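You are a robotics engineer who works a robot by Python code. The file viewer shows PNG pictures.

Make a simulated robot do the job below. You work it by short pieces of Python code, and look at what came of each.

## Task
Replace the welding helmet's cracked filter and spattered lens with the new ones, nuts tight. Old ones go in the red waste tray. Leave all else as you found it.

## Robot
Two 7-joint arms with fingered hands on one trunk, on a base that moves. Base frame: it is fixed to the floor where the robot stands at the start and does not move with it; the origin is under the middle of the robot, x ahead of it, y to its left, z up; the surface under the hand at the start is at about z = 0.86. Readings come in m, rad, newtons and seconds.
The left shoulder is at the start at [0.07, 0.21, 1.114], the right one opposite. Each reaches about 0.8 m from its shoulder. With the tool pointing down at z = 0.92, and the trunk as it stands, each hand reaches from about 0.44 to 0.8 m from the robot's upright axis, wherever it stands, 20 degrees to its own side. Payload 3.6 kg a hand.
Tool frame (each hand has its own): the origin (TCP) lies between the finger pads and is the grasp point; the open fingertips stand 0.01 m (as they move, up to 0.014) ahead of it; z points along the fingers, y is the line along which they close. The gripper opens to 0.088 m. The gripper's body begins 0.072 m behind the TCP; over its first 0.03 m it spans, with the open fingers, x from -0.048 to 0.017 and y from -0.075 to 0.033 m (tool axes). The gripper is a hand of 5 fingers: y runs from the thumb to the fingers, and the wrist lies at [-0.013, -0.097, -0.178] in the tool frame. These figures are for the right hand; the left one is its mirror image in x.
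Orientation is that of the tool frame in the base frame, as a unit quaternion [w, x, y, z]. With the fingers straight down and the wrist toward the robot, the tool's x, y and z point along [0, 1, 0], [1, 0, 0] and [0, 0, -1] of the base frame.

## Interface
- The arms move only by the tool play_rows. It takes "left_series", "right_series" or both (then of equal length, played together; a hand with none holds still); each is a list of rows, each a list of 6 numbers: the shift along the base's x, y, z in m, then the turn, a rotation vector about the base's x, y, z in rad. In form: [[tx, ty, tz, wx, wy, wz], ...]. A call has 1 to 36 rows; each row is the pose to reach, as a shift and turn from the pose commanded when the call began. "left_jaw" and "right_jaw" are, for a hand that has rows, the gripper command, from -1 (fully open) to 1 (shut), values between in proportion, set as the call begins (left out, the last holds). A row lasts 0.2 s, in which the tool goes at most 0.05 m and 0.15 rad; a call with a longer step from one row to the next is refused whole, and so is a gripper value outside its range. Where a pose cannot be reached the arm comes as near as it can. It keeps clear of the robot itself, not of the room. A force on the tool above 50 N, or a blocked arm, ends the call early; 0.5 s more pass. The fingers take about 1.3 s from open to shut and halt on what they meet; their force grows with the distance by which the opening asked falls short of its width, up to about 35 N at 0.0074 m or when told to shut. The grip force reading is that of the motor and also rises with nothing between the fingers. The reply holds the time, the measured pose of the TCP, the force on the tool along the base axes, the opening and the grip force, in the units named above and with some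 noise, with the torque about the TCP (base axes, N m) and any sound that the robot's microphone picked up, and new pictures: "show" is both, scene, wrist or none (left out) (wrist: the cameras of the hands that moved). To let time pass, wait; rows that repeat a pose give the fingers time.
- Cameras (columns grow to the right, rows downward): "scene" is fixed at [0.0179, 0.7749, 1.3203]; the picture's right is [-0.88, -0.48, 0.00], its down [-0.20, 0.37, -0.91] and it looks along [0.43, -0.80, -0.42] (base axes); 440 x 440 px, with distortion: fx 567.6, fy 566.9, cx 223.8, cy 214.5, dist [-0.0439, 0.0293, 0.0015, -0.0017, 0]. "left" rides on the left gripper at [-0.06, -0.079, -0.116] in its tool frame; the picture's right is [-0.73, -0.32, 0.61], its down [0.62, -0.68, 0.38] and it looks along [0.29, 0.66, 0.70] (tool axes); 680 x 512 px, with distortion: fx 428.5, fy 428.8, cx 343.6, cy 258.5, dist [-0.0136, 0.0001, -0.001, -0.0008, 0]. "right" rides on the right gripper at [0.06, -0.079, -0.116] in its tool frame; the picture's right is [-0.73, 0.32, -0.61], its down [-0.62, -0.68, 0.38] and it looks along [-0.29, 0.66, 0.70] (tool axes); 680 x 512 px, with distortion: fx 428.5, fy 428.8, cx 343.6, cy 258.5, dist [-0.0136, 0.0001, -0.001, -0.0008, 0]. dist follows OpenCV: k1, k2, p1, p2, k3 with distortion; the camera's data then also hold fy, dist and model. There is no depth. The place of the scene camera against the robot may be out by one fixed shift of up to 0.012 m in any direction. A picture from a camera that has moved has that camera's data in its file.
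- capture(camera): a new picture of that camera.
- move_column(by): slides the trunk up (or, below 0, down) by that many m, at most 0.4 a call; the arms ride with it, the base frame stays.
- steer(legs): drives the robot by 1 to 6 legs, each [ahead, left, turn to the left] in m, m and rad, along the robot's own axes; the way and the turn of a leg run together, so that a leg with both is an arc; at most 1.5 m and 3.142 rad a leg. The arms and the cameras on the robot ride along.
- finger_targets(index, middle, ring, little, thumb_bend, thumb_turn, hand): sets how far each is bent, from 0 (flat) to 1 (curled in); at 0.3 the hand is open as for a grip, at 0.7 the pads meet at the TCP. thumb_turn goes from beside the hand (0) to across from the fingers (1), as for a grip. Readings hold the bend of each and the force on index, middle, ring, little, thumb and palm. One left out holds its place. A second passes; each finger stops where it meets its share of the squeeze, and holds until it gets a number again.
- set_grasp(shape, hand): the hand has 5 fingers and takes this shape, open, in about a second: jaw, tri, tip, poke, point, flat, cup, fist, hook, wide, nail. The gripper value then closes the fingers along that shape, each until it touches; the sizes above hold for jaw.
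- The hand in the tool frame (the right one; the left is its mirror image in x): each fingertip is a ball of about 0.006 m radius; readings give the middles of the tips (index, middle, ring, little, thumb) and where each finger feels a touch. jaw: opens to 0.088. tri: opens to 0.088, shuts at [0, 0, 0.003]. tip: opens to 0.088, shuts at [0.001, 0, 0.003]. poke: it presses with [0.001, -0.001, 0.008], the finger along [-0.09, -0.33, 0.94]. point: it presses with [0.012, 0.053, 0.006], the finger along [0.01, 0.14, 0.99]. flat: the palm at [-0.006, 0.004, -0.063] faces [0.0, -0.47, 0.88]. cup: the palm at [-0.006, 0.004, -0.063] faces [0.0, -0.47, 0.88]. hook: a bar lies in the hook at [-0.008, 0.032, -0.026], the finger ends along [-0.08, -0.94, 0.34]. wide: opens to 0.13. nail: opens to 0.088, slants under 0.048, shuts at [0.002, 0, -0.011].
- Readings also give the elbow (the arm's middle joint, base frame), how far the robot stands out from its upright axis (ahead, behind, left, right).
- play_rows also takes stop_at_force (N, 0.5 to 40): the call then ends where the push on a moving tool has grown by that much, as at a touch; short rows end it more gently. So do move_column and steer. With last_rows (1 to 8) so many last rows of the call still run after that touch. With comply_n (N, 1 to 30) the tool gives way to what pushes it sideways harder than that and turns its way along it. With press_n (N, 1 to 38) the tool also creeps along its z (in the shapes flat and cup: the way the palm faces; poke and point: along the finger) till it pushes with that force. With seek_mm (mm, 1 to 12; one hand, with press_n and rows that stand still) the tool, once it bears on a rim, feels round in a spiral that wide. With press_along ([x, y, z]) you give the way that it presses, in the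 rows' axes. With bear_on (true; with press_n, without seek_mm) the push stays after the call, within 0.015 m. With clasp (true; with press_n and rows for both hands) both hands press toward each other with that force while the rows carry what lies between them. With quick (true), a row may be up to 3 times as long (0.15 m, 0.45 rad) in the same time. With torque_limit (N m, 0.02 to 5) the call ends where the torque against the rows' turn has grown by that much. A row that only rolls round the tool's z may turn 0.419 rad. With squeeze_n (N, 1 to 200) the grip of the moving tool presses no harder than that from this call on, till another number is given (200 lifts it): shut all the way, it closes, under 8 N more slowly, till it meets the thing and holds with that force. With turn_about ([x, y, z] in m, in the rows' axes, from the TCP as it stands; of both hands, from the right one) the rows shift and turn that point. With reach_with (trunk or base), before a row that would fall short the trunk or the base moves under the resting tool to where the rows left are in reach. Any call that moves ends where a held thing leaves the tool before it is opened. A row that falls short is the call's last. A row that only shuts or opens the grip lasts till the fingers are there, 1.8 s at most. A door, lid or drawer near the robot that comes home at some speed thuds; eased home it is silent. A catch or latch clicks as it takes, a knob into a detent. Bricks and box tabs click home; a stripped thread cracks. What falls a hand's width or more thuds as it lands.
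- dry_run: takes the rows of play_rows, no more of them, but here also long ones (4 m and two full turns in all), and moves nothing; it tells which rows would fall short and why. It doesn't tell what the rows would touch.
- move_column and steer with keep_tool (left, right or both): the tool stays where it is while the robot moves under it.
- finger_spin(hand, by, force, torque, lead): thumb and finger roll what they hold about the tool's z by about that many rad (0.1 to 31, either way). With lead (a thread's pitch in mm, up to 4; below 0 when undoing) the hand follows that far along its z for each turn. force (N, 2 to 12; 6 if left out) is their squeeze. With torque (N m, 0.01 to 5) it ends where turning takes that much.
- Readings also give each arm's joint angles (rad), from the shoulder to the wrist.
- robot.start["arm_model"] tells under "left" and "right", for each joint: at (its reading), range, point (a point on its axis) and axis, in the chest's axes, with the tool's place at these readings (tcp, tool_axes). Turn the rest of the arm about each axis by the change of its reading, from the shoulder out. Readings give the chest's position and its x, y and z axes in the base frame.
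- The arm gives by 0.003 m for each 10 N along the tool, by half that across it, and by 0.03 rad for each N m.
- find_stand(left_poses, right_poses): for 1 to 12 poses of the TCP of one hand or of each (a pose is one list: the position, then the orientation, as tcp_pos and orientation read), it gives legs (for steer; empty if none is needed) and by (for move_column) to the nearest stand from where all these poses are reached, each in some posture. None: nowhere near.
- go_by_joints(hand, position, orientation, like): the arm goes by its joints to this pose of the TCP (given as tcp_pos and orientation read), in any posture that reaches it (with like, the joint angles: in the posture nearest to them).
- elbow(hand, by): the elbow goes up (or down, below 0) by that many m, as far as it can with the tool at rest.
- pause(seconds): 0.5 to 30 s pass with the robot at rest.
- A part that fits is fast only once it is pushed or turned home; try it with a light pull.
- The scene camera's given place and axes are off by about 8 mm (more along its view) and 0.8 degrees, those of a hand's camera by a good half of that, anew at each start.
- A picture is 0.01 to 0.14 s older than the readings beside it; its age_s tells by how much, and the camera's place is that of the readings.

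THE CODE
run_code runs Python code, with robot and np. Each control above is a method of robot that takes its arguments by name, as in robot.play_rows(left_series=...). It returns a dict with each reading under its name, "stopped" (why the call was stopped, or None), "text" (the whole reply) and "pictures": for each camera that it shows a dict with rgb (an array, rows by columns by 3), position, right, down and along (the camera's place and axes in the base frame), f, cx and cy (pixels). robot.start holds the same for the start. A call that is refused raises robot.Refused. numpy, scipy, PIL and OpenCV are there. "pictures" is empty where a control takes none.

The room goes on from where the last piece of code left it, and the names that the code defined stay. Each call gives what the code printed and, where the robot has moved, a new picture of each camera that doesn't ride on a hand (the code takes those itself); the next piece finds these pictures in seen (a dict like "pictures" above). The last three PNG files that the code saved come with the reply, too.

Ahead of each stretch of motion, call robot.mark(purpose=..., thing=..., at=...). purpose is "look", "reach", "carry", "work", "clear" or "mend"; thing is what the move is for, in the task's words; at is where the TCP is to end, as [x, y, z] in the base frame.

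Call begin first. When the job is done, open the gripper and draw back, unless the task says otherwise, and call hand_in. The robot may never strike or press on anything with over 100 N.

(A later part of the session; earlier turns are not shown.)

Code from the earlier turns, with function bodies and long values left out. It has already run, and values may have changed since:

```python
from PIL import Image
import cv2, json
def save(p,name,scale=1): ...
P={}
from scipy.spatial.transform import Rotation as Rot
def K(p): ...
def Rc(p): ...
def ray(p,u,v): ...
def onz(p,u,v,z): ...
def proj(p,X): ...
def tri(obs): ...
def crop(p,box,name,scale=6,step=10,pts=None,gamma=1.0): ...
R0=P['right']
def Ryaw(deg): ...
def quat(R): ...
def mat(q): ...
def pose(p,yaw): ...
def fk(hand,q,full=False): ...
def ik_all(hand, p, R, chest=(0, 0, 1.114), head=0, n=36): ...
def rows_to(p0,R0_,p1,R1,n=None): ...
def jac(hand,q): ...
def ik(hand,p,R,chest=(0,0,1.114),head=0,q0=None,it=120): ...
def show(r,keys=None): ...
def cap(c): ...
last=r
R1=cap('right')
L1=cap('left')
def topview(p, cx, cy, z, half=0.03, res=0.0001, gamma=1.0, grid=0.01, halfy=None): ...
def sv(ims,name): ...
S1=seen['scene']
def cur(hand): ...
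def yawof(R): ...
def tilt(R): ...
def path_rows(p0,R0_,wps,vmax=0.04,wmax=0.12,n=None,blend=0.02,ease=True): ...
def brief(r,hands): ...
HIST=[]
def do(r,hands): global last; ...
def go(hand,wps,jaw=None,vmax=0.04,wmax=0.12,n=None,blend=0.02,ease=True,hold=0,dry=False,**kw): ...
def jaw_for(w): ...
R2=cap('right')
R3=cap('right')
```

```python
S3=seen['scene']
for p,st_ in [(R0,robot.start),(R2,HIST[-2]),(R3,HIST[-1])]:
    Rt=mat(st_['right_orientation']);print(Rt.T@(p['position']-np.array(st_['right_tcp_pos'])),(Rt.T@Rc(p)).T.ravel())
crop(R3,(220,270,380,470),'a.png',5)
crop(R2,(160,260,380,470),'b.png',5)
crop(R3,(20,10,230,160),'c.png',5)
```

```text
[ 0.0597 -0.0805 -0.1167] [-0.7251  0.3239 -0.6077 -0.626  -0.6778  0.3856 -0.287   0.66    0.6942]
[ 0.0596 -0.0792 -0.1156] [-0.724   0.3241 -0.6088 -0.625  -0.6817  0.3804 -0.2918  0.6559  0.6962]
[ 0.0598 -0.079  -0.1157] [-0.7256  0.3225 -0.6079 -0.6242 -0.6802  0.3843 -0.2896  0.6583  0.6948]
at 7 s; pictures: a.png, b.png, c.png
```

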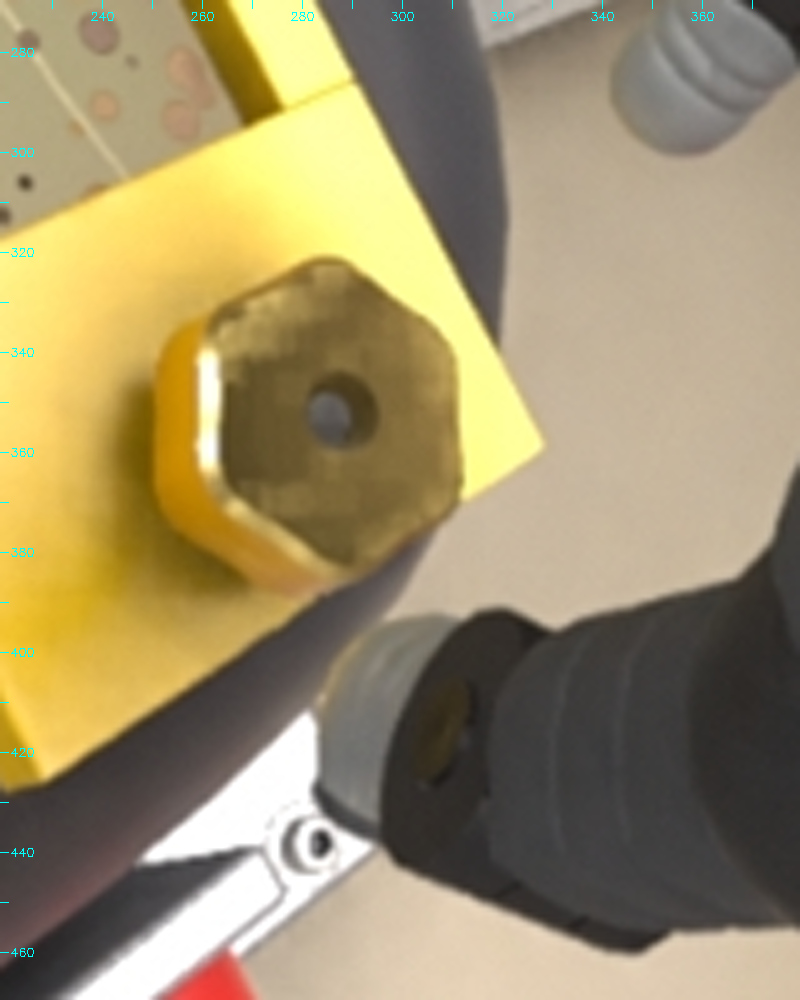

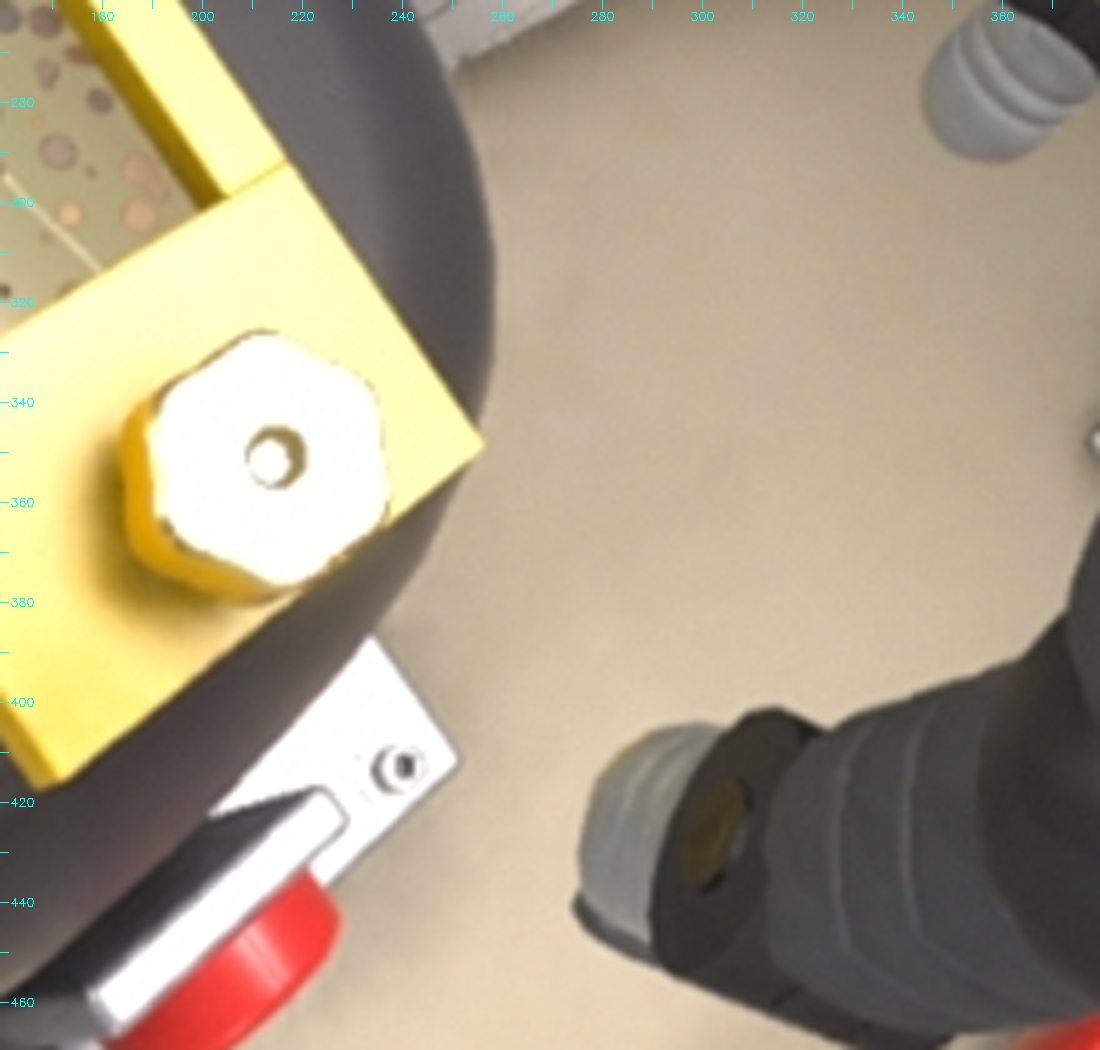

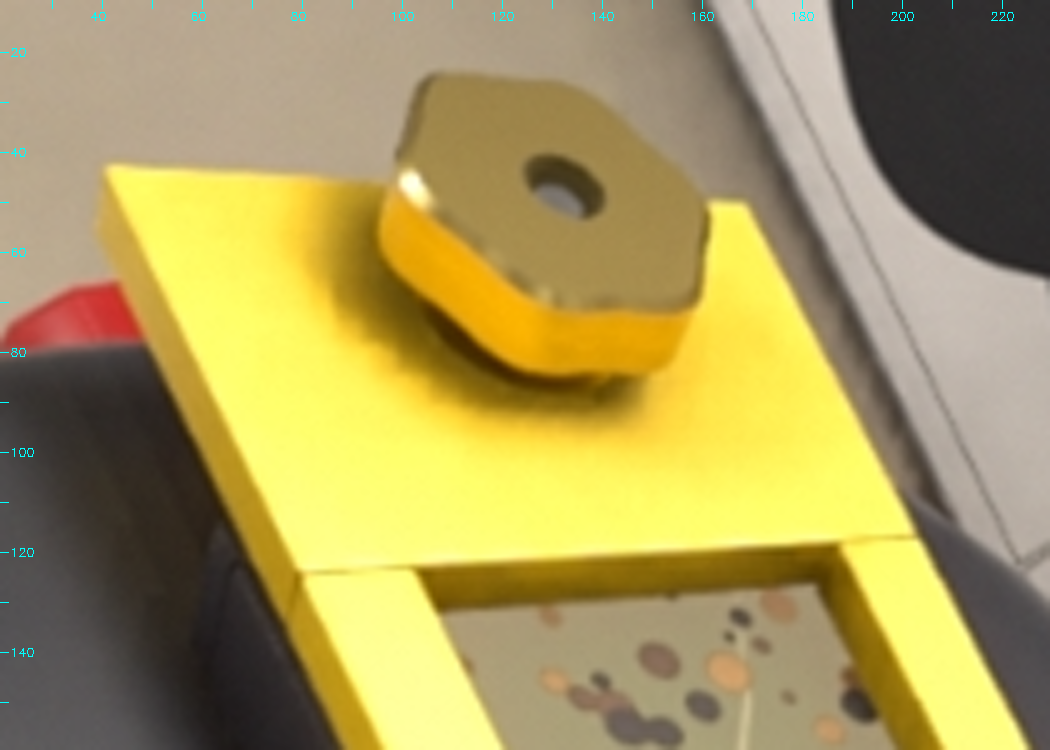

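```python
sift=cv2.SIFT_create(nfeatures=3000,contrastThreshold=0.02)
def handmask(cam):
    m=np.full((512,680),255,np.uint8)
    poly=np.array([[335,225],[400,170],[480,145],[680,190],[680,512],[240,512],[250,420],[335,340]])
    if cam=='left': poly=np.c_[690-poly[:,0],poly[:,1]]; poly[poly[:,0]<15,0]=0
    cv2.fillPoly(m,[poly.astype(np.int32)],0);return m
IM={}  # name -> (cam,pic)
FE={}
def addimg(name,cam,p):
    IM[name]=(cam,p)
    g=cv2.cvtColor(p['rgb'],cv2.COLOR_RGB2GRAY);g2=cv2.resize(g,None,fx=2,fy=2,interpolation=cv2.INTER_CUBIC)
    m=None if cam=='scene' else cv2.resize(handmask(cam),None,fx=2,fy=2,interpolation=cv2.INTER_NEAREST)
    k,d=sift.detectAndCompute(g2,m)
    FE[name]=(np.array([[(a.pt[0]-0.25-0.5)/2,(a.pt[1]-0.25-0.5)/2] for a in k]),d)
for n,c,p in [('S','scene',S1),('R0','right',R0),('R1','right',R1),('R2','right',R2),('R3','right',R3),('L0','left',P['left']),('L1','left',L1)]: addimg(n,c,p)
def match(a,b,thr=0.006):
    (ka,da),(kb,db)=FE[a],FE[b]
    out=[]
    for m,n in cv2.BFMatcher().knnMatch(da,db,k=2):
        if m.distance<0.7*n.distance:
            X,e=tri([(IM[a][1],*ka[m.queryIdx]),(IM[b][1],*kb[m.trainIdx])])
            if e[0]<thr and 0.84<X[2]<1.15 and 0.1<X[0]<0.8 and abs(X[1])<0.5: out.append((m.queryIdx,m.trainIdx))
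    return out
def tracks_from(names):
    par={}
    def f(x):
        while par.setdefault(x,x)!=x: x=par[x]
        return x
    for i,a in enumerate(names):
        for b in names[i+1:]:
            ms=match(a,b)
            if len(ms)>=6:
                print(a,b,len(ms),end='; ')
                for ia,ib in ms: par[f((a,tuple(FE[a][0][ia].round(2))))]=f((b,tuple(FE[b][0][ib].round(2))))
    g={}
    for x in list(par): g.setdefault(f(x),[]).append(x)
    return [dict(v) for v in g.values() if len(set(n for n,_ in v))==len(v)]
TR=tracks_from(list(IM));print(len(TR))
sv([cv2.resize(R1['rgb'][215:335,0:120],None,fx=6,fy=6,interpolation=cv2.INTER_CUBIC),cv2.resize(R2['rgb'][60:180,0:120],None,fx=6,fy=6,interpolation=cv2.INTER_CUBIC)],'a.png')
```

```text
S R0 8; S R1 7; S R2 34; S R3 44; S L0 18; S L1 39; R0 R1 132; R0 R2 142; R0 R3 100; R0 L0 17; R0 L1 139; R1 R2 140; R1 R3 98; R1 L0 6; R1 L1 110; R2 R3 411; R2 L0 62; R2 L1 212; R3 L0 45; R3 L1 173; L0 L1 192; 727
at 7 s; pictures: a.png
```

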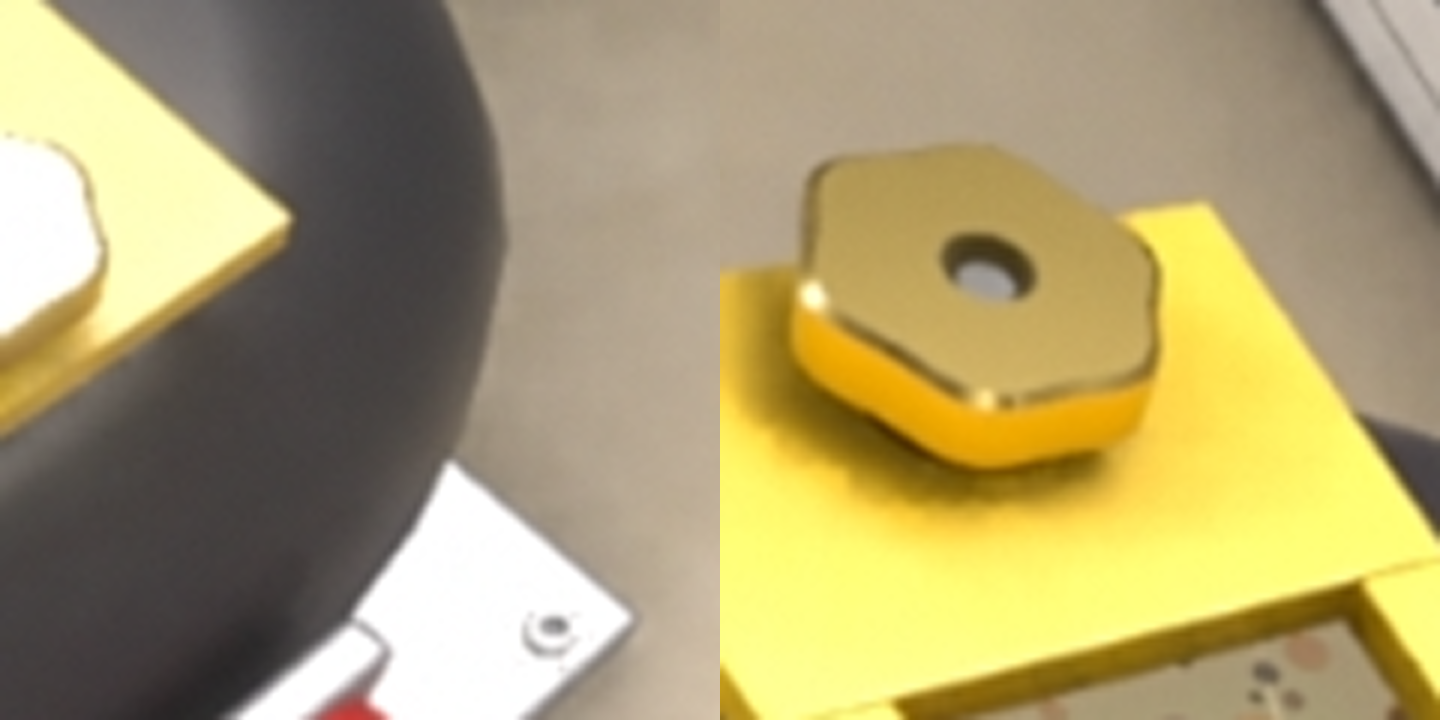

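```python
MAN={'nutR':{'R3':(287.7,351.3),'R2':(214.6,350.8),'S':(287.7,162.3)},
'nutL':{'R3':(132.5,46.8),'R2':(44.3,104.0),'S':(258,195.3)},
'fFR':{'R3':(328.3,358.2),'R2':(256.4,348.3),'R0':(54.5,407.4),'R1':(48.3,250.5),'S':(272.5,167)},
'fNR':{'R3':(228.5,425.8),'R2':(171.5,416.5),'S':(306.3,171.5)},
'fFL':{'R3':(169.2,50.2),'R2':(80.8,93.2),'L1':(629.3,415.6),'S':(235.5,206.5)},
'fNL':{'R3':(40.8,42.3),'S':(275.5,213)},
'screwR':{'R3':(283.5,438.3),'R2':(240.3,412.6),'R0':(103.7,424.2),'R1':(91.8,319.0)},
'brR':{'R1':(105.5,317.3),'R0':(115.7,415.8),'R2':(251.7,411.6)},
'brL':{'L1':(562.8,421.8),'S':(201.7,292.3)}}
CAMS=['scene','left','right']
def und(p,uv): return cv2.undistortPoints(np.array([[uv]],float),K(p),np.array(p['dist'],float))[0,0]
def skew(v): return np.array([[0,-v[2],v[1]],[v[2],0,-v[0]],[-v[1],v[0],0]])
def ortho(R):
    U,_,V=np.linalg.svd(R);return U@V
def corr(p,x):
    R=ortho(Rc(p));q=dict(p);q['position']=np.array(p['position'])+R@x[:3];R=R@cv2.Rodrigues(np.array(x[3:6],float))[0]
    q['right'],q['down'],q['along']=R.T;return q
def BA(tracks,names,sp=0.0003,sr=0.0007,sig=0.4,extra=None,iters=8,verbose=True):
    nI=len(names);N=18+6*nI;x=np.zeros(N)
    pri=np.r_[[0.006]*3,[0.01]*3,[0.003]*3,[0.006]*3,[0.003]*3,[0.006]*3,np.tile(np.r_[[sp]*3,[sr]*3],nI)]
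    T=[{n:und(IM[n][1],uv) for n,uv in t.items() if n in names} for t in tracks]
    ok=[i for i,t in enumerate(T) if len(t)>=2]
    X={i:tri([(IM[n][1],*tracks[i][n]) for n in T[i]])[0] for i in ok}
    for it in range(iters):
        ps={}
        for j,n in enumerate(names):
            c=CAMS.index(IM[n][0]);q=corr(IM[n][1],x[6*c:6*c+6]+x[18+6*j:24+6*j]);ps[n]=(q['position'],Rc(q),c,j,q['f'])
        H=np.diag(1/pri**2);g=-x/pri**2;back={};errs=[]
        for i in ok:
            Jc=[];Jx=[];rr=[]
            for n,u in T[i].items():
                o,R,c,j,f=ps[n];Pc=R.T@(X[i]-o)
                D=np.array([[1,0,-Pc[0]/Pc[2]],[0,1,-Pc[1]/Pc[2]]])/Pc[2]*f
                e=(u-Pc[:2]/Pc[2])*f;en=np.linalg.norm(e);errs.append(en)
                s=sig*(1.5 if c==0 else 1);k=(8 if it<2 else 2 if it<4 else 0.8)
                w=1/s/np.sqrt(1+(en/k)**2)
                B=np.zeros((2,N));b=np.hstack([-D,D@skew(Pc)]);B[:,6*c:6*c+6]=b;B[:,18+6*j:24+6*j]=b
                Jc.append(B*w);Jx.append(D@R.T*w);rr.append(e*w)
            Jc=np.vstack(Jc);Jx=np.vstack(Jx);rr=np.concatenate(rr)
            Vi=np.linalg.inv(Jx.T@Jx+np.eye(3)*1e1);W=Jc.T@Jx;bx=Jx.T@rr
            H+=Jc.T@Jc-W@Vi@W.T;g+=Jc.T@rr-W@Vi@bx;back[i]=(Vi,W,bx)
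        if extra is not None:
            for fn in extra:
                r0=fn(x[:18]);J=np.zeros((len(r0),N))
                for k in range(18):
                    d=x[:18].copy();d[k]+=1e-5;J[:,k]=(fn(d)-r0)/1e-5
                H+=J.T@J;g-=J.T@r0
        dx=np.linalg.solve(H,g);x+=dx
        for i,(Vi,W,bx) in back.items(): X[i]=X[i]+Vi@(bx-W.T@dx)
    sd=np.sqrt(np.diag(np.linalg.inv(H)))
    if verbose:
        print('median err',np.median(errs))
        for c in range(3): print(CAMS[c],(x[6*c:6*c+6]*1000).round(1),'+-',(sd[6*c:6*c+6]*1000).round(1))
        for j,n in enumerate(names): print(n,(x[18+6*j:24+6*j]*1000).round(2))
    CP={n:corr(IM[n][1],x[6*CAMS.index(IM[n][0]):][:6]+x[18+6*j:24+6*j]) for j,n in enumerate(names)}
    return x,X,CP
x,X,CP=BA(list(MAN.values())+TR,list(IM))
for i,k in enumerate(MAN): print(k,X[i])
```

```text
median err 0.15794275506174563
scene [-3.5 11.8  5.9  6.5 -1.2  4.4] +- [3.  3.  2.3 3.1 3.2 2.5]
left [-5.2 -1.6 -1.  -3.1 -6.7  5.5] +- [1.5 1.3 1.6 2.  2.1 2.1]
right [-0.2 -2.1  2.2 -8.7 -3.   8. ] +- [1.3 1.1 1.6 1.9 1.6 1.9]
S [-0.01  0.03  0.01  0.03 -0.01  0.02]
R0 [ 0.14  0.08  0.12 -0.33  0.67  0.33]
R1 [ 0.1  -0.05  0.18 -0.32  0.07  0.16]
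R2 [-0.28 -0.43 -0.33  0.69  0.11  0.62]
R3 [ 0.03  0.38  0.05 -0.16 -0.89 -1.  ]
L0 [-0.3  -0.07 -0.6  -0.04  0.08 -0.72]
L1 [ 0.25  0.06  0.59 -0.01 -0.17  0.8 ]
nutR [ 0.3411 -0.0295  1.0055]
nutL [0.3244 0.1178 1.0055]
fFR [ 0.3718 -0.04    0.9892]
fNR [ 0.314  -0.0469  0.9895]
fFL [0.3517 0.135  0.9896]
fNL [0.2941 0.1279 0.99  ]
screwR [ 0.3959 -0.0819  0.8777]
brR [ 0.4073 -0.0872  0.8726]
brL [0.3755 0.1894 0.8736]
at 7 s; pictures: none, as the robot has not moved
```

```python
def toolcam(hand):
    s=1 if hand=='right' else -1
    p=dict(IM['R0'][1]);p['position']=np.array([0.0598*s,-0.0791,-0.1158])
    R=ortho(np.array([[-0.7257,0.3234*s,-0.6073*s],[-0.624*s,-0.6812,0.383],[-0.2897*s,0.6568,0.6962]]).T)
    p['right'],p['down'],p['along']=R.T;return p
def toolpose(hand,p):
    tc=toolcam(hand);R=ortho(Rc(p))@Rc(tc).T;return np.array(p['position'])-R@tc['position'],R
def drawtips(p,hand,tips,xc,box,scale=6):
    tc=corr(toolcam(hand),xc);x0,y0,x1,y1=box
    im=cv2.resize((255*(p['rgb'][y0:y1,x0:x1]/255.)**0.7).astype(np.uint8),None,fx=scale,fy=scale,interpolation=cv2.INTER_CUBIC).copy()
    for cam,col in [(toolcam(hand),(255,0,0)),(tc,(0,255,0))]:
        for t in tips:
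            uv=proj(cam,t)[0];d=np.linalg.norm(np.array(t)-cam['position'])
            cv2.circle(im,(int((uv[0]-x0+.5)*scale),int((uv[1]-y0+.5)*scale)),int(0.006/d*428*scale),col,1)
    return im
print(toolpose('right',R3),toolpose('right',R2)[0],toolpose('right',R1)[0])
sv([drawtips(p,'right',[h['right_fingertips'][0],h['right_fingertips'][4]],x[12:18],(260,250,390,470),4) for p,h in [(R2,HIST[-2]),(R3,HIST[-1])]],'a.png')
sv([drawtips(R1,'right',robot.start['right_fingertips'],x[12:18],(230,200,430,512),3),drawtips(L1,'left',robot.start['left_fingertips'],x[6:12],(260,200,460,512),3)],'b.png')
```

```text
(array([ 0.3393, -0.0336,  1.0423]), array([[-0.5988,  0.8009,  0.0025],
       [ 0.8009,  0.5988, -0.0015],
       [-0.0027,  0.0011, -1.    ]])) [ 0.3389 -0.0495  1.0987] [ 0.35   -0.1764  1.2045]
at 7 s; pictures: a.png, b.png
```

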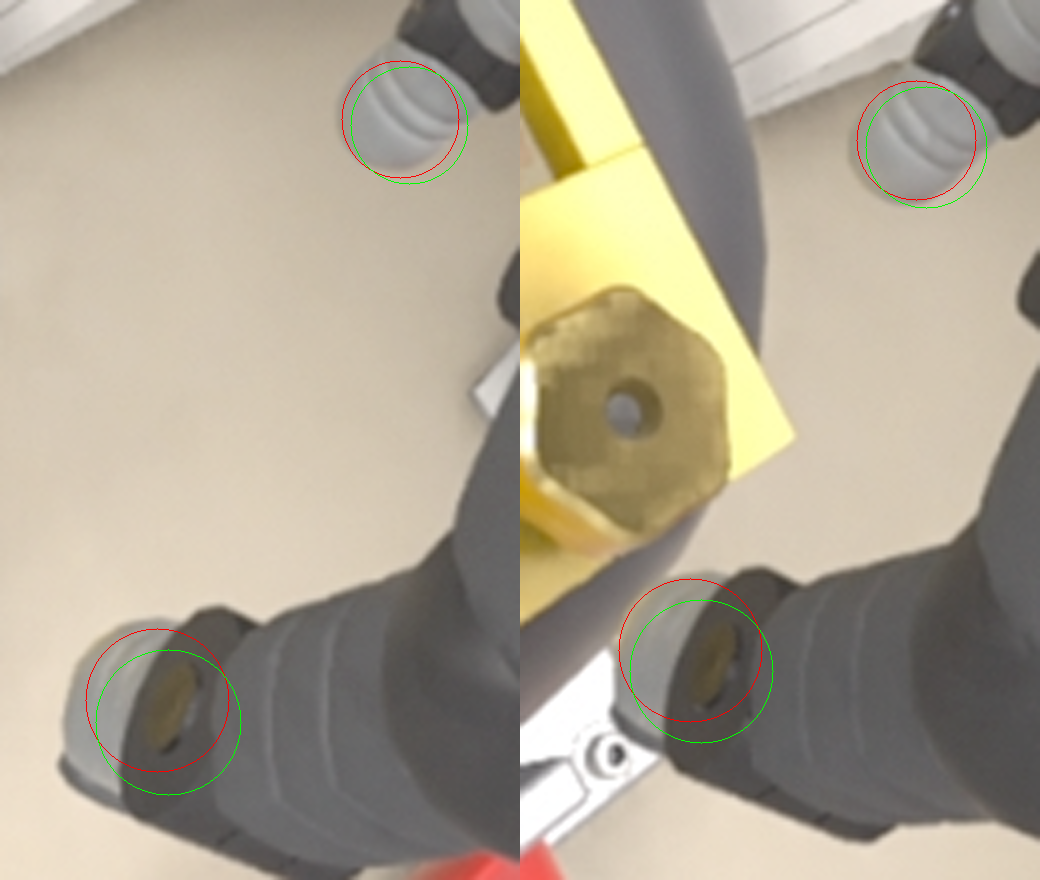

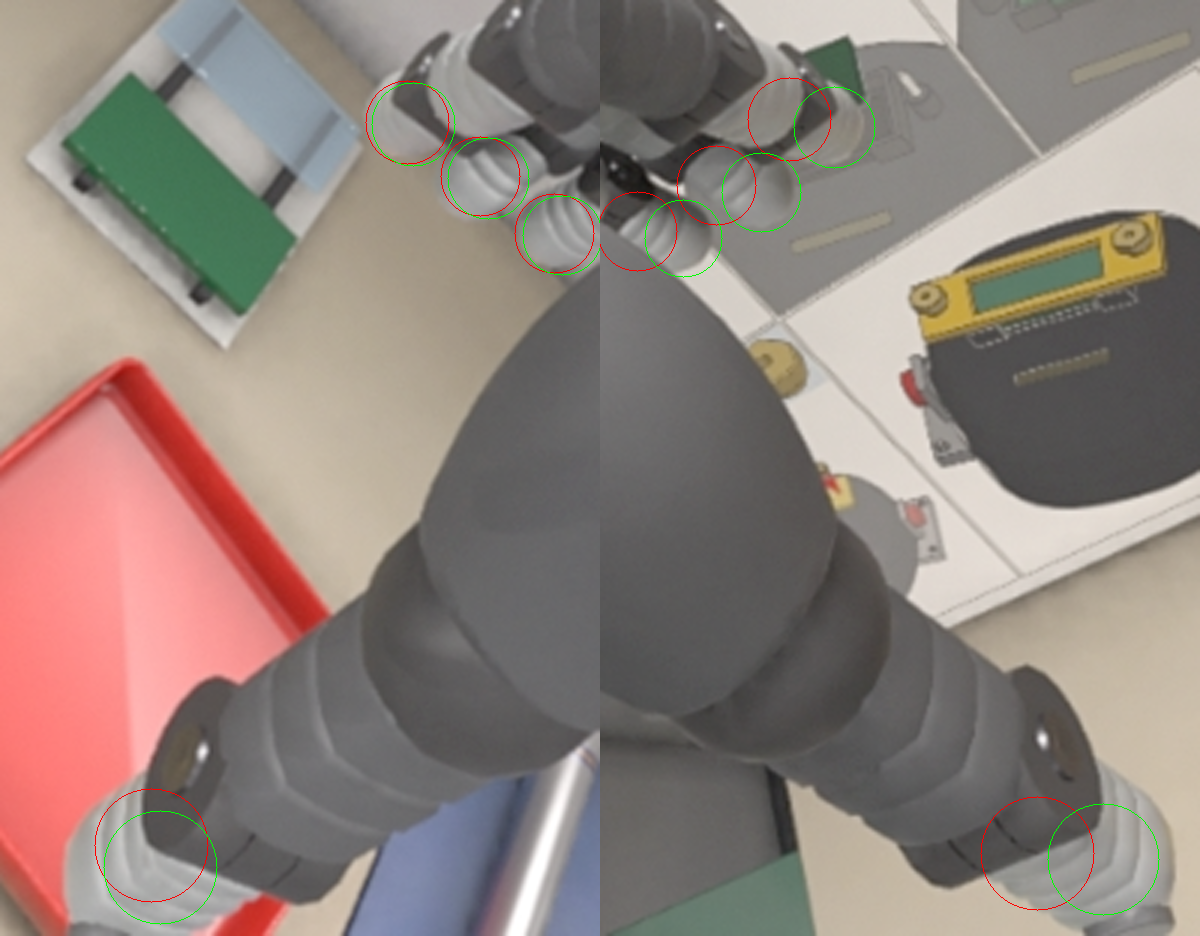

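```python
TIPC=[]  # (hand, tool point, observed uv, sigma)
for t in robot.start['right_fingertips'][:3]: TIPC.append(('right',t,proj(toolcam('right'),t)[0]+[-0.6,0.3],1.6))
TIPC+= [('right',HIST[-2]['right_fingertips'][0],np.array([358.5,277]),1.6),('right',HIST[-1]['right_fingertips'][0],np.array([357.2,286.2]),1.6),
 ('right',HIST[-2]['right_fingertips'][4],np.array([296,425.3]),3),('right',HIST[-1]['right_fingertips'][4],np.array([303.3,413]),3)]
for t in robot.start['left_fingertips'][:3]: TIPC.append(('left',t,proj(corr(toolcam('left'),x[6:12]),t)[0]+[-0.4,0],1.8))
def tipres(xx):
    return np.concatenate([(proj(corr(toolcam(h),xx[6*CAMS.index(h):][:6]),t)[0]-uv)/s for h,t,uv,s in TIPC])
x,X,CP=BA(list(MAN.values())+TR,list(IM),extra=[tipres],sp=0.0005,sr=0.0015)
for i,k in enumerate(MAN): print(k,X[i])
print(tipres(x).round(1))
for uv in [(238,330),(353,355),(333,423),(201.5,388.5)]: print(onz(CP['S'],*uv,0.863))
print('card foot',tri([(CP['S'],205,240),(CP['R0'],55,301),(CP['R1'],81,208.5),(CP['R2'],251,273)]))
sv(topview(CP['R3'],0.333,0.044,X[2][2],half=0.045,halfy=0.1,res=0.00018),'c.png')
```

```text
median err 0.1554902435023548
scene [-2.1 10.9  5.9  7.7 -1.1  3.2] +- [2.7 2.8 2.1 3.4 3.5 2.9]
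left [-4.8 -1.5 -3.3 -2.6 -7.4  3.1] +- [0.6 0.6 1.  2.3 2.7 2. ]
right [ 0.9 -1.4  0.5 -7.8 -2.5  6.5] +- [0.4 0.5 1.  2.4 2.  1.7]
S [-0.01  0.08  0.04  0.17 -0.03  0.07]
R0 [ 0.12  0.08  0.19 -0.41  1.31  0.95]
R1 [ 0.14 -0.25  0.3  -0.66  0.06  0.37]
R2 [-0.37 -0.24 -0.32  0.86 -0.08  0.51]
R3 [-0.01  0.43 -0.1  -0.43 -1.63 -1.29]
L0 [-0.45 -0.12 -0.74  0.11 -0.18 -0.79]
L1 [ 0.25  0.08  0.63 -0.28 -0.4   0.98]
nutR [ 0.3403 -0.0308  1.0075]
nutL [0.3235 0.1164 1.0072]
fFR [ 0.371  -0.0412  0.9912]
fNR [ 0.3132 -0.0482  0.9915]
fFL [0.3508 0.1336 0.9913]
fNL [0.2932 0.1264 0.9917]
screwR [ 0.3952 -0.0831  0.8799]
brR [ 0.4066 -0.0883  0.8748]
brL [0.3746 0.188  0.8752]
[-0.3 -0.3 -0.1 -0.4  0.  -0.5  0.2  1.5  0.4 -0.8  0.7  0.3 -0.6  0.2 -0.1  0.2  0.1 -0.   0.2 -0.1]
[0.2963 0.2282 0.863 ]
[0.148  0.2079 0.863 ]
[0.1336 0.327  0.863 ]
[0.2822 0.3464 0.863 ]
card foot (array([0.4692, 0.0188, 0.863 ]), [np.float64(0.0033677074107225534), np.float64(0.0030852078803187202), np.float64(0.0028428927722736748), np.float64(0.008671144820828623)])
at 7 s; pictures: c.png
```

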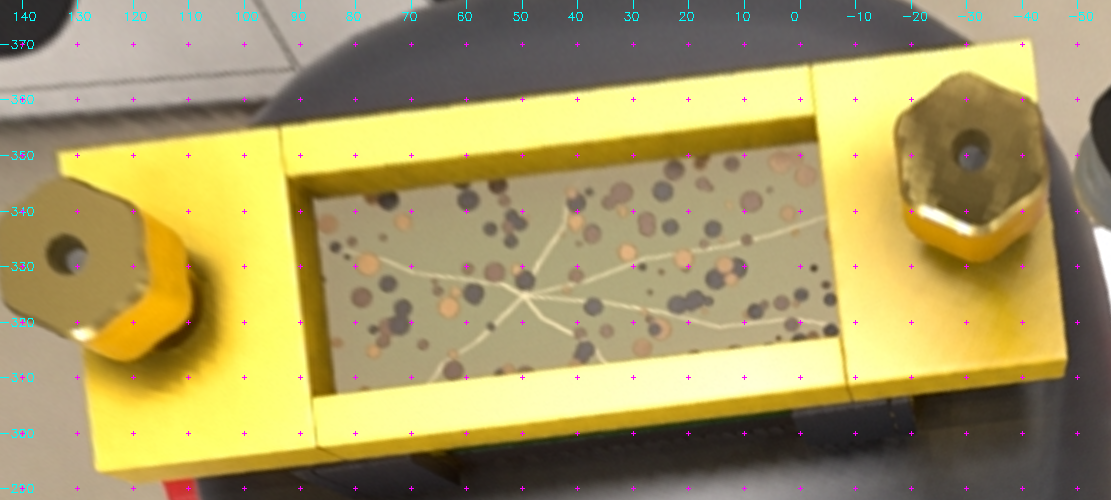

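```python
XC={c:x[6*i:6*i+6].copy() for i,c in enumerate(CAMS)}
def cc(cam,p): return corr(p,XC[cam])
CMD={'right':(np.array([0.3393,-0.0333,1.042]),Ryaw(36.8)),'left':cur('left')}
def blendR(Ra,Rb,w): return Rot.from_rotvec(w*Rot.from_matrix(Rb@Ra.T).as_rotvec()).as_matrix()@Ra
def sync(hand): CMD[hand]=cur(hand)
def go(hand,wps,jaw=None,vmax=0.04,wmax=0.12,n=None,blend=0.02,ease=True,hold=0,dry=False,mix=0.4,**kw):
    p0,R0_=CMD[hand]
    rows=path_rows(p0,R0_,wps,vmax,wmax,n,blend,ease);rows+=[rows[-1]]*hold
    a={hand+'_series':rows}
    if dry: print(len(rows),robot.dry_run(**a)['text']);return
    if jaw is not None: a[hand+'_jaw']=jaw
    r=do(robot.play_rows(**a,**kw),[hand])
    pm,Rm=cur(hand);pt,Rt=np.array(wps[-1][0],float),wps[-1][1]
    if r['stopped'] or 'press_n' in kw or 'comply_n' in kw or np.linalg.norm(pm-pt)>0.005: sync(hand)
    else: CMD[hand]=(pt+(pm-pt)*mix,blendR(Rt,Rm,mix*0.6))
    return r
nutR=np.array([0.3403,-0.0308,1.0074]);nutL=np.array([0.3235,0.1164,1.0074])
go('right',[([0.3403,-0.0308,1.025],Ryaw(33)),([0.3403,-0.0308,1.005],Ryaw(33))],vmax=0.012,stop_at_force=6)
R4=cap('right');save(R4,'a.png',1.6)
print(toolpose('right',R4)[0], onz(cc('right',R4),339,337,1.0074))
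crop(R4,(250,240,420,460),'b.png',4,pts=proj(cc('right',R4),nutR))
```

```text
t 9.2 stopped: None
right pos [0.3395, -0.0314, 1.004] yaw 33.4 tilt [-0.26 -0.25] F [0.9, 0.9, -0.4] T [0.0, 0.02, -0.04] w 0.0407 gf 0.0 tip
   ff [0.0, 0.0, 0.0, 0.1, 0.1, 0.1] tips [-0.0001, 0.0271, 0.0025] [-0.007, -0.0029, -0.0407] [0.0006, -0.0283, 0.0033] q [2.339, 0.237, -2.042, 2.112, 1.401, -0.934, 1.62]
  * right joints allow a turn about the tool's z of: [1.222, -2.269]
[ 0.3394 -0.0316  1.0049] [ 0.3377 -0.031   1.0074]
at 9 s; pictures: scene, a.png, b.png
```

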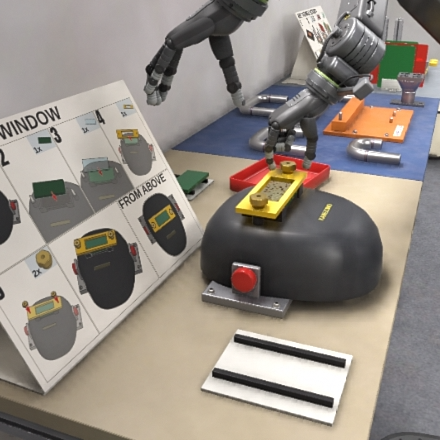

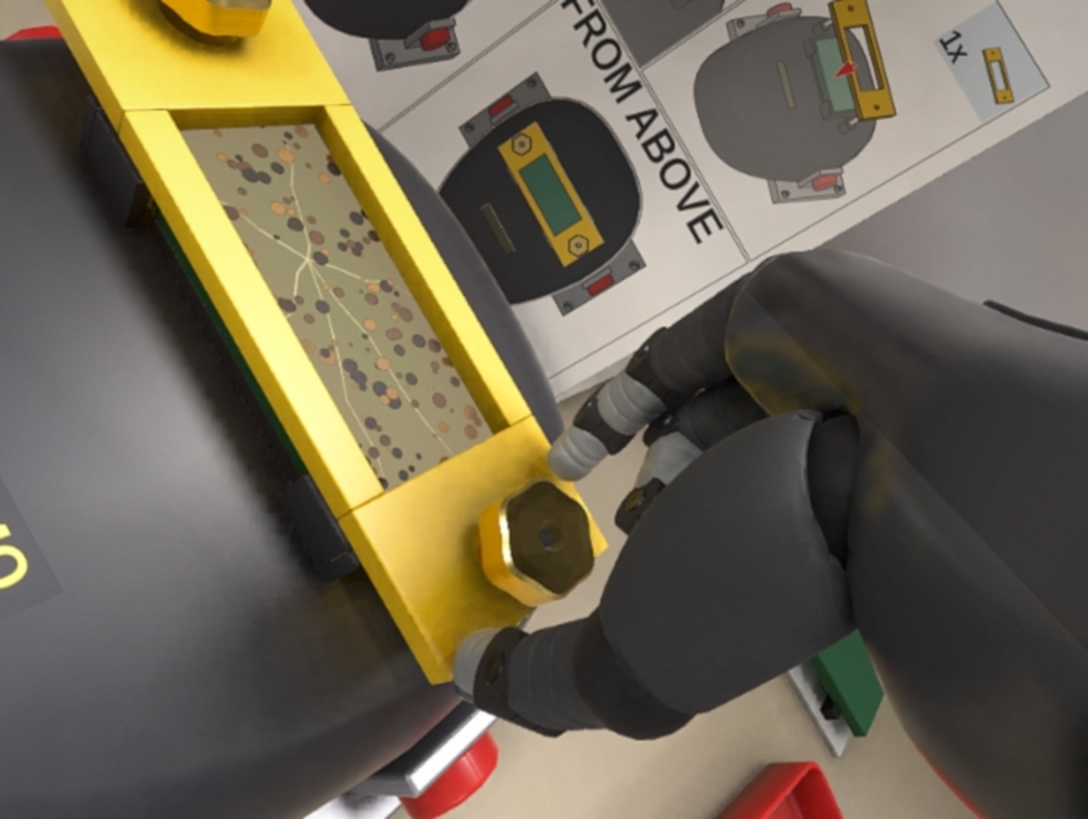

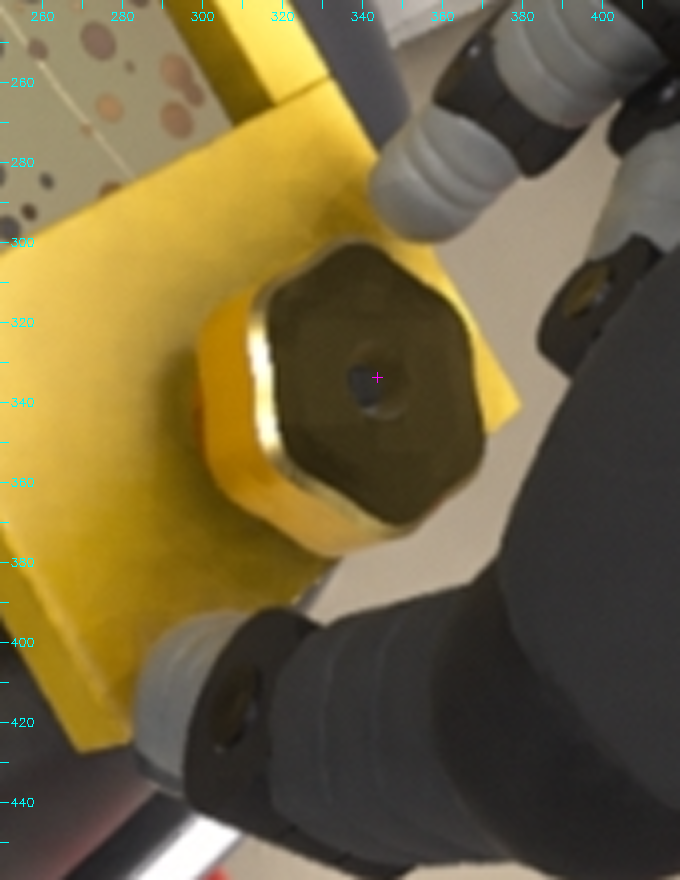

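```python
robot.mark(purpose='work',thing='right nut',at=[0.3403,-0.0308,1.017])
r=do(robot.finger_spin(hand='right',by=-6.28,lead=-1.0,force=8),['right'])
R5=cap('right')
print(toolpose('right',R5)[0])
crop(R5,(250,240,420,460),'b.png',4,pts=proj(cc('right',R5),[nutR+[0,0,d] for d in (0,0.002,0.004)]),gamma=0.7)
```

```text
t 95.3 stopped: the grip shut on nothing
right pos [0.3269, -0.0269, 1.0066] yaw 94.4 tilt [-1.78  1.65] F [-1.4, -0.3, -0.5] T [-0.01, 0.01, -0.03] w 0.0002 gf 7.3 tip
   ff [0.0, 0.1, 0.1, 0.0, 0.0, 0.0] tips [0.0008, 0.0042, 0.0032] [-0.0072, -0.0033, -0.0431] [0.0045, -0.003, 0.002] q [1.752, 0.517, -1.562, 1.965, 1.745, -0.923, 0.059]
  * fingers rolled: -6.283
  * strokes: 9
[ 0.3252 -0.0272  1.006 ]
at 95 s; pictures: scene, b.png
```

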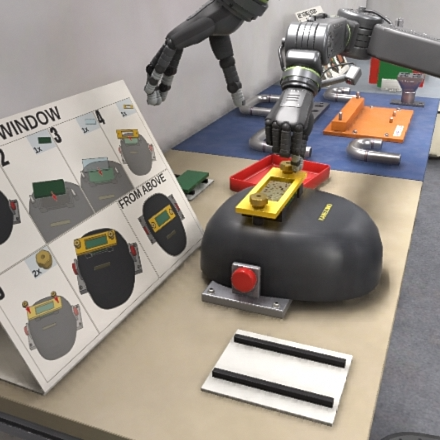

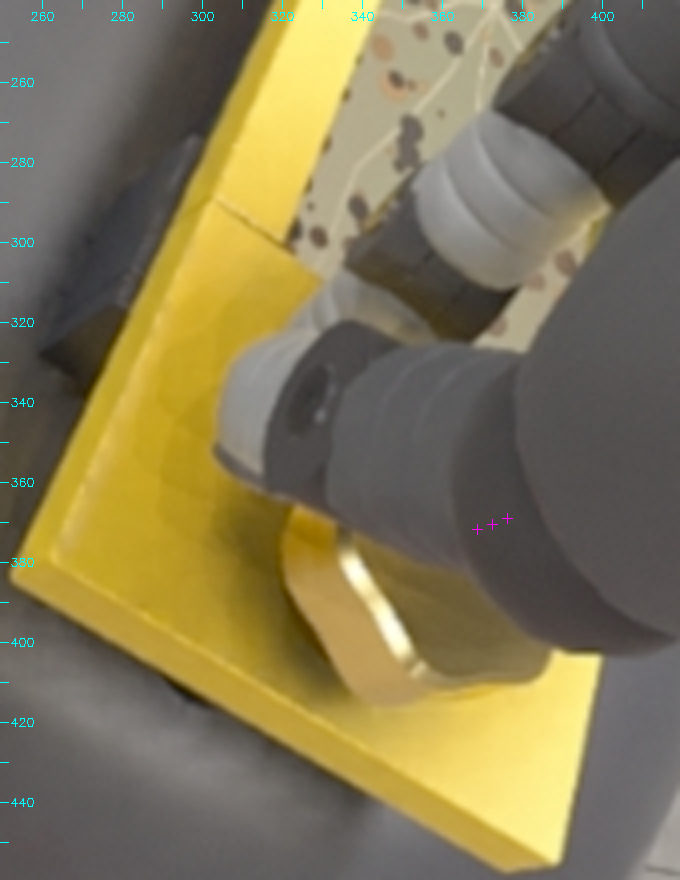

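```python
print(r['text'])
save(R5,'a.png',1.6)
crop(seen['scene'],(220,110,340,230),'b.png',8)
crop(S1,(220,110,340,230),'c.png',8)
```

```text
time: 95.3
left_tcp_pos: [0.3762, 0.1896, 1.1522]
left_orientation: [0.0, 0.616, 0.788, -0.001]
left_force: [-0.2, 0.2, -0.7]
left_wrist_torque: [-0.01, 0.01, -0.04]
left_gripper_width: 0.0879
left_gripper_force: 0.0
left_shape: jaw
left_bend: [0.3, 0.3, 0.3, 0.3, 0.3, 0.97]
left_finger forces: [0.0, 0.0, 0.1, 0.0, 0.0, 0.0]
left_fingertips: [[-0.0055, 0.0492, 0.0028], [0.0097, 0.0498, 0.0033], [0.0231, 0.0503, 0.0001], [0.0356, 0.0483, -0.0158], [0.0009, -0.0497, 0.0006]]
left_joint angles: [-0.328, 2.33, 0.646, 1.852, 1.873, -1.038, 0.77]
left_elbow: [-0.0036, 0.2703, 1.323]
right_tcp_pos: [0.3269, -0.0269, 1.0066]
right_orientation: [-0.015, -0.039, 0.999, 0.015]
right_force: [-1.4, -0.3, -0.5]
right_wrist_torque: [-0.01, 0.01, -0.03]
right_gripper_width: 0.0002
right_gripper_force: 7.3
right_shape: tip
right_bend: [0.7, 0.95, 0.97, 0.98, 0.7, 1.0]
right_finger forces: [0.0, 0.1, 0.1, 0.0, 0.0, 0.0]
right_fingertips: [[0.0008, 0.0042, 0.0032], [-0.0072, -0.0033, -0.0431], [-0.021, -0.006, -0.0493], [-0.0307, -0.0076, -0.0542], [0.0045, -0.003, 0.002]]
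right_joint angles: [1.752, 0.517, -1.562, 1.965, 1.745, -0.923, 0.059]
right_elbow: [0.3567, -0.422, 1.1675]
trunk travel left (down, up): [-0.652, 0.288]
robot x, y, heading: [-0.0626, -0.1751, 0.244]
stands out: [0.574, 0.267, 0.5, 0.393]
chest position: [-0.0578, -0.1779, 1.1157]
chest axes: [[0.9705, 0.2409, -0.0022], [-0.2409, 0.9705, -0.0006], [0.002, 0.0011, 1.0]]
fingers rolled: -6.283
strokes: 9
stopped: the grip shut on nothing
at 95 s; pictures: a.png, b.png, c.png
```

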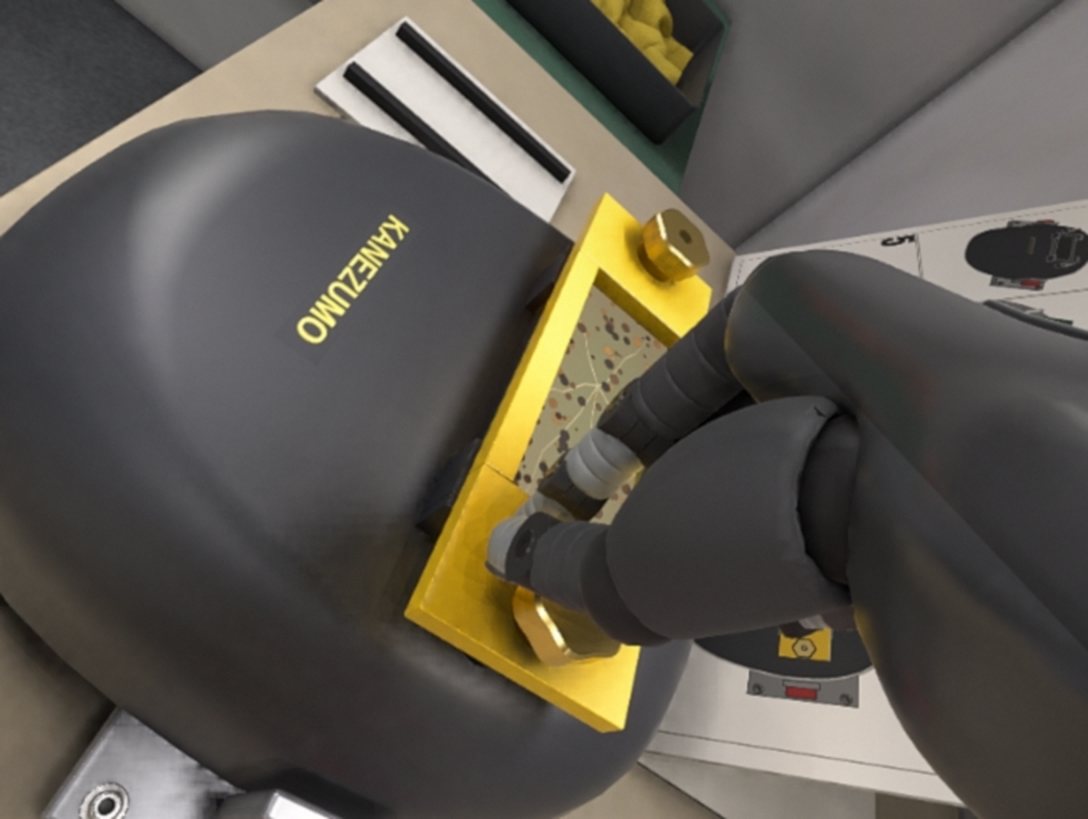

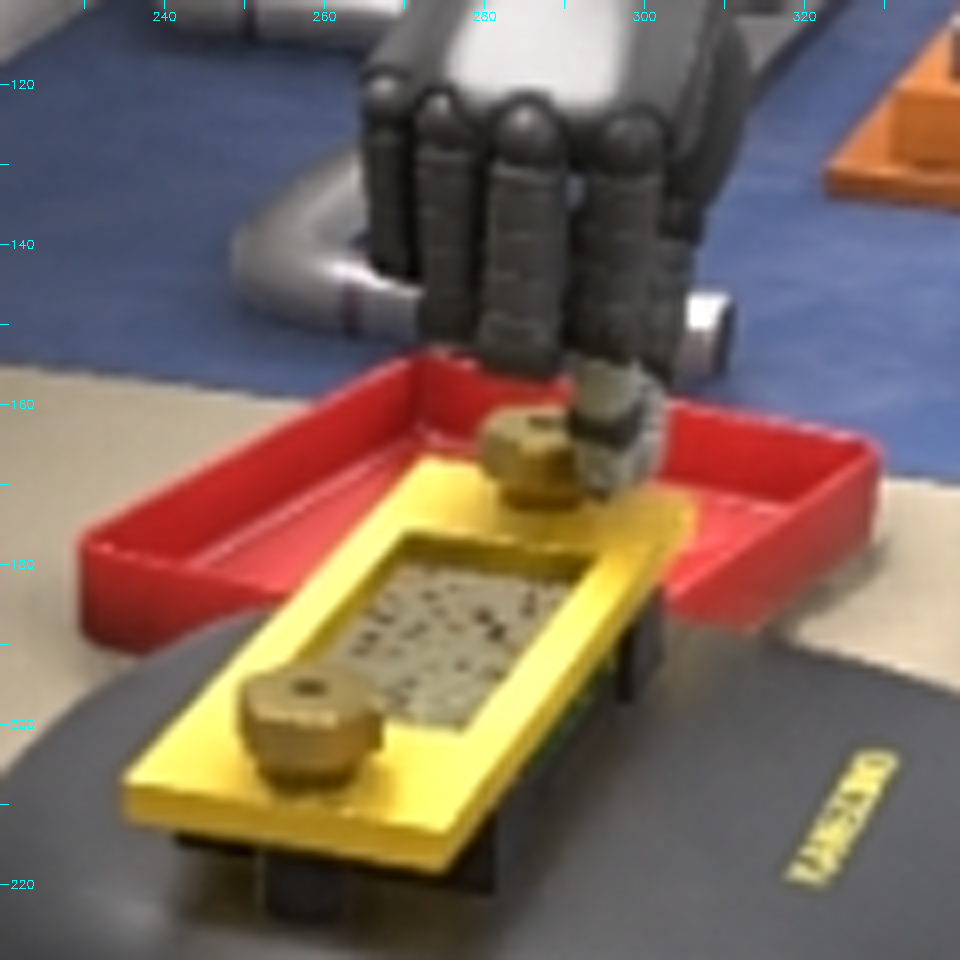

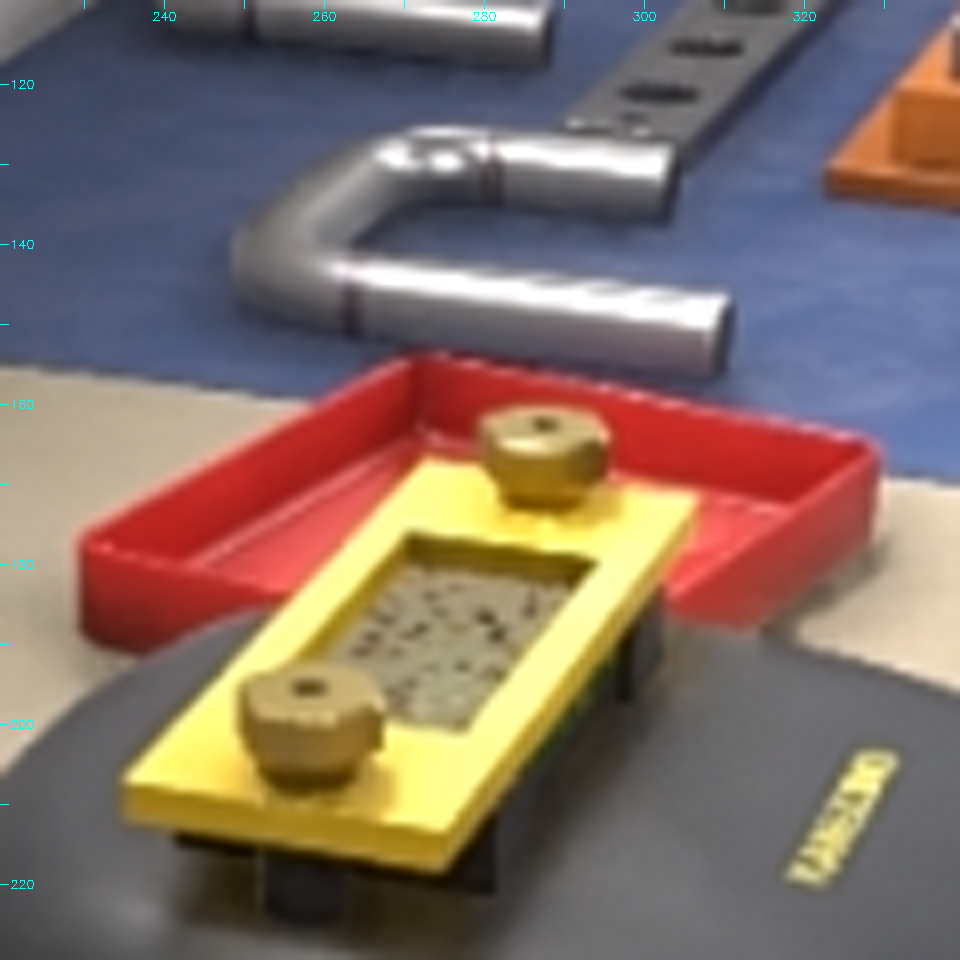

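```python
sv([topview(cc('right',p),0.3403,-0.0308,1.0074,half=0.025,res=0.0001,gamma=0.7) for p in (R4,R5)],'a.png')
for y in [-20,0,33,63,93,123]:
    print(y,ik('right',[0.3403,-0.0308,1.005],Ryaw(y),(-0.0578,-0.177,1.115),14,q0=last['right_joint angles']), ik('left',[0.3235,0.1164,1.005],Ryaw(-y+30),(-0.0578,-0.177,1.115),14)[:2])
```

```text
-20 (np.float64(0.22199659880101708), 6, array([ 2.527 , -0.1651, -2.1716,  1.8484,  1.9317, -1.1917,  2.235 ]), array([ 0.2207, -0.2485,  1.3501])) (np.float64(0.0584618860033026), 2)
0 (np.float64(0.3223507816353961), 6, array([ 2.4812, -0.0263, -2.1247,  1.9803,  1.6874, -1.0914,  2.0742]), array([ 0.2444, -0.2851,  1.3479])) (np.float64(0.17061674554853257), 4)
33 (np.float64(0.4104324197219684), 4, array([ 2.3103,  0.2417, -2.0281,  2.1028,  1.3851, -0.9548,  1.6246]), array([ 0.2966, -0.3555,  1.3111])) (np.float64(0.19533079891133953), 4)
63 (np.float64(0.43523260501686156), 4, array([ 2.0668,  0.4481, -1.8566,  2.078 ,  1.4288, -0.8493,  0.9139]), array([ 0.3348, -0.4074,  1.2458])) (np.float64(0.3367277091502756), 4)
93 (np.float64(0.5815883304837639), 6, array([ 1.8971,  0.5022, -1.7262,  1.9315,  1.8297, -0.8321,  0.0206]), array([ 0.3497, -0.4188,  1.202 ])) (np.float64(0.4265940755521185), 1)
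123 (np.float64(0.4101423478402375), 6, array([ 1.8677,  0.4208, -1.7349,  1.7079,  2.2807, -1.0036, -0.7943]), array([ 0.3548, -0.3935,  1.1965])) (np.float64(0.23414978123118435), 6)
at 95 s; pictures: a.png
```

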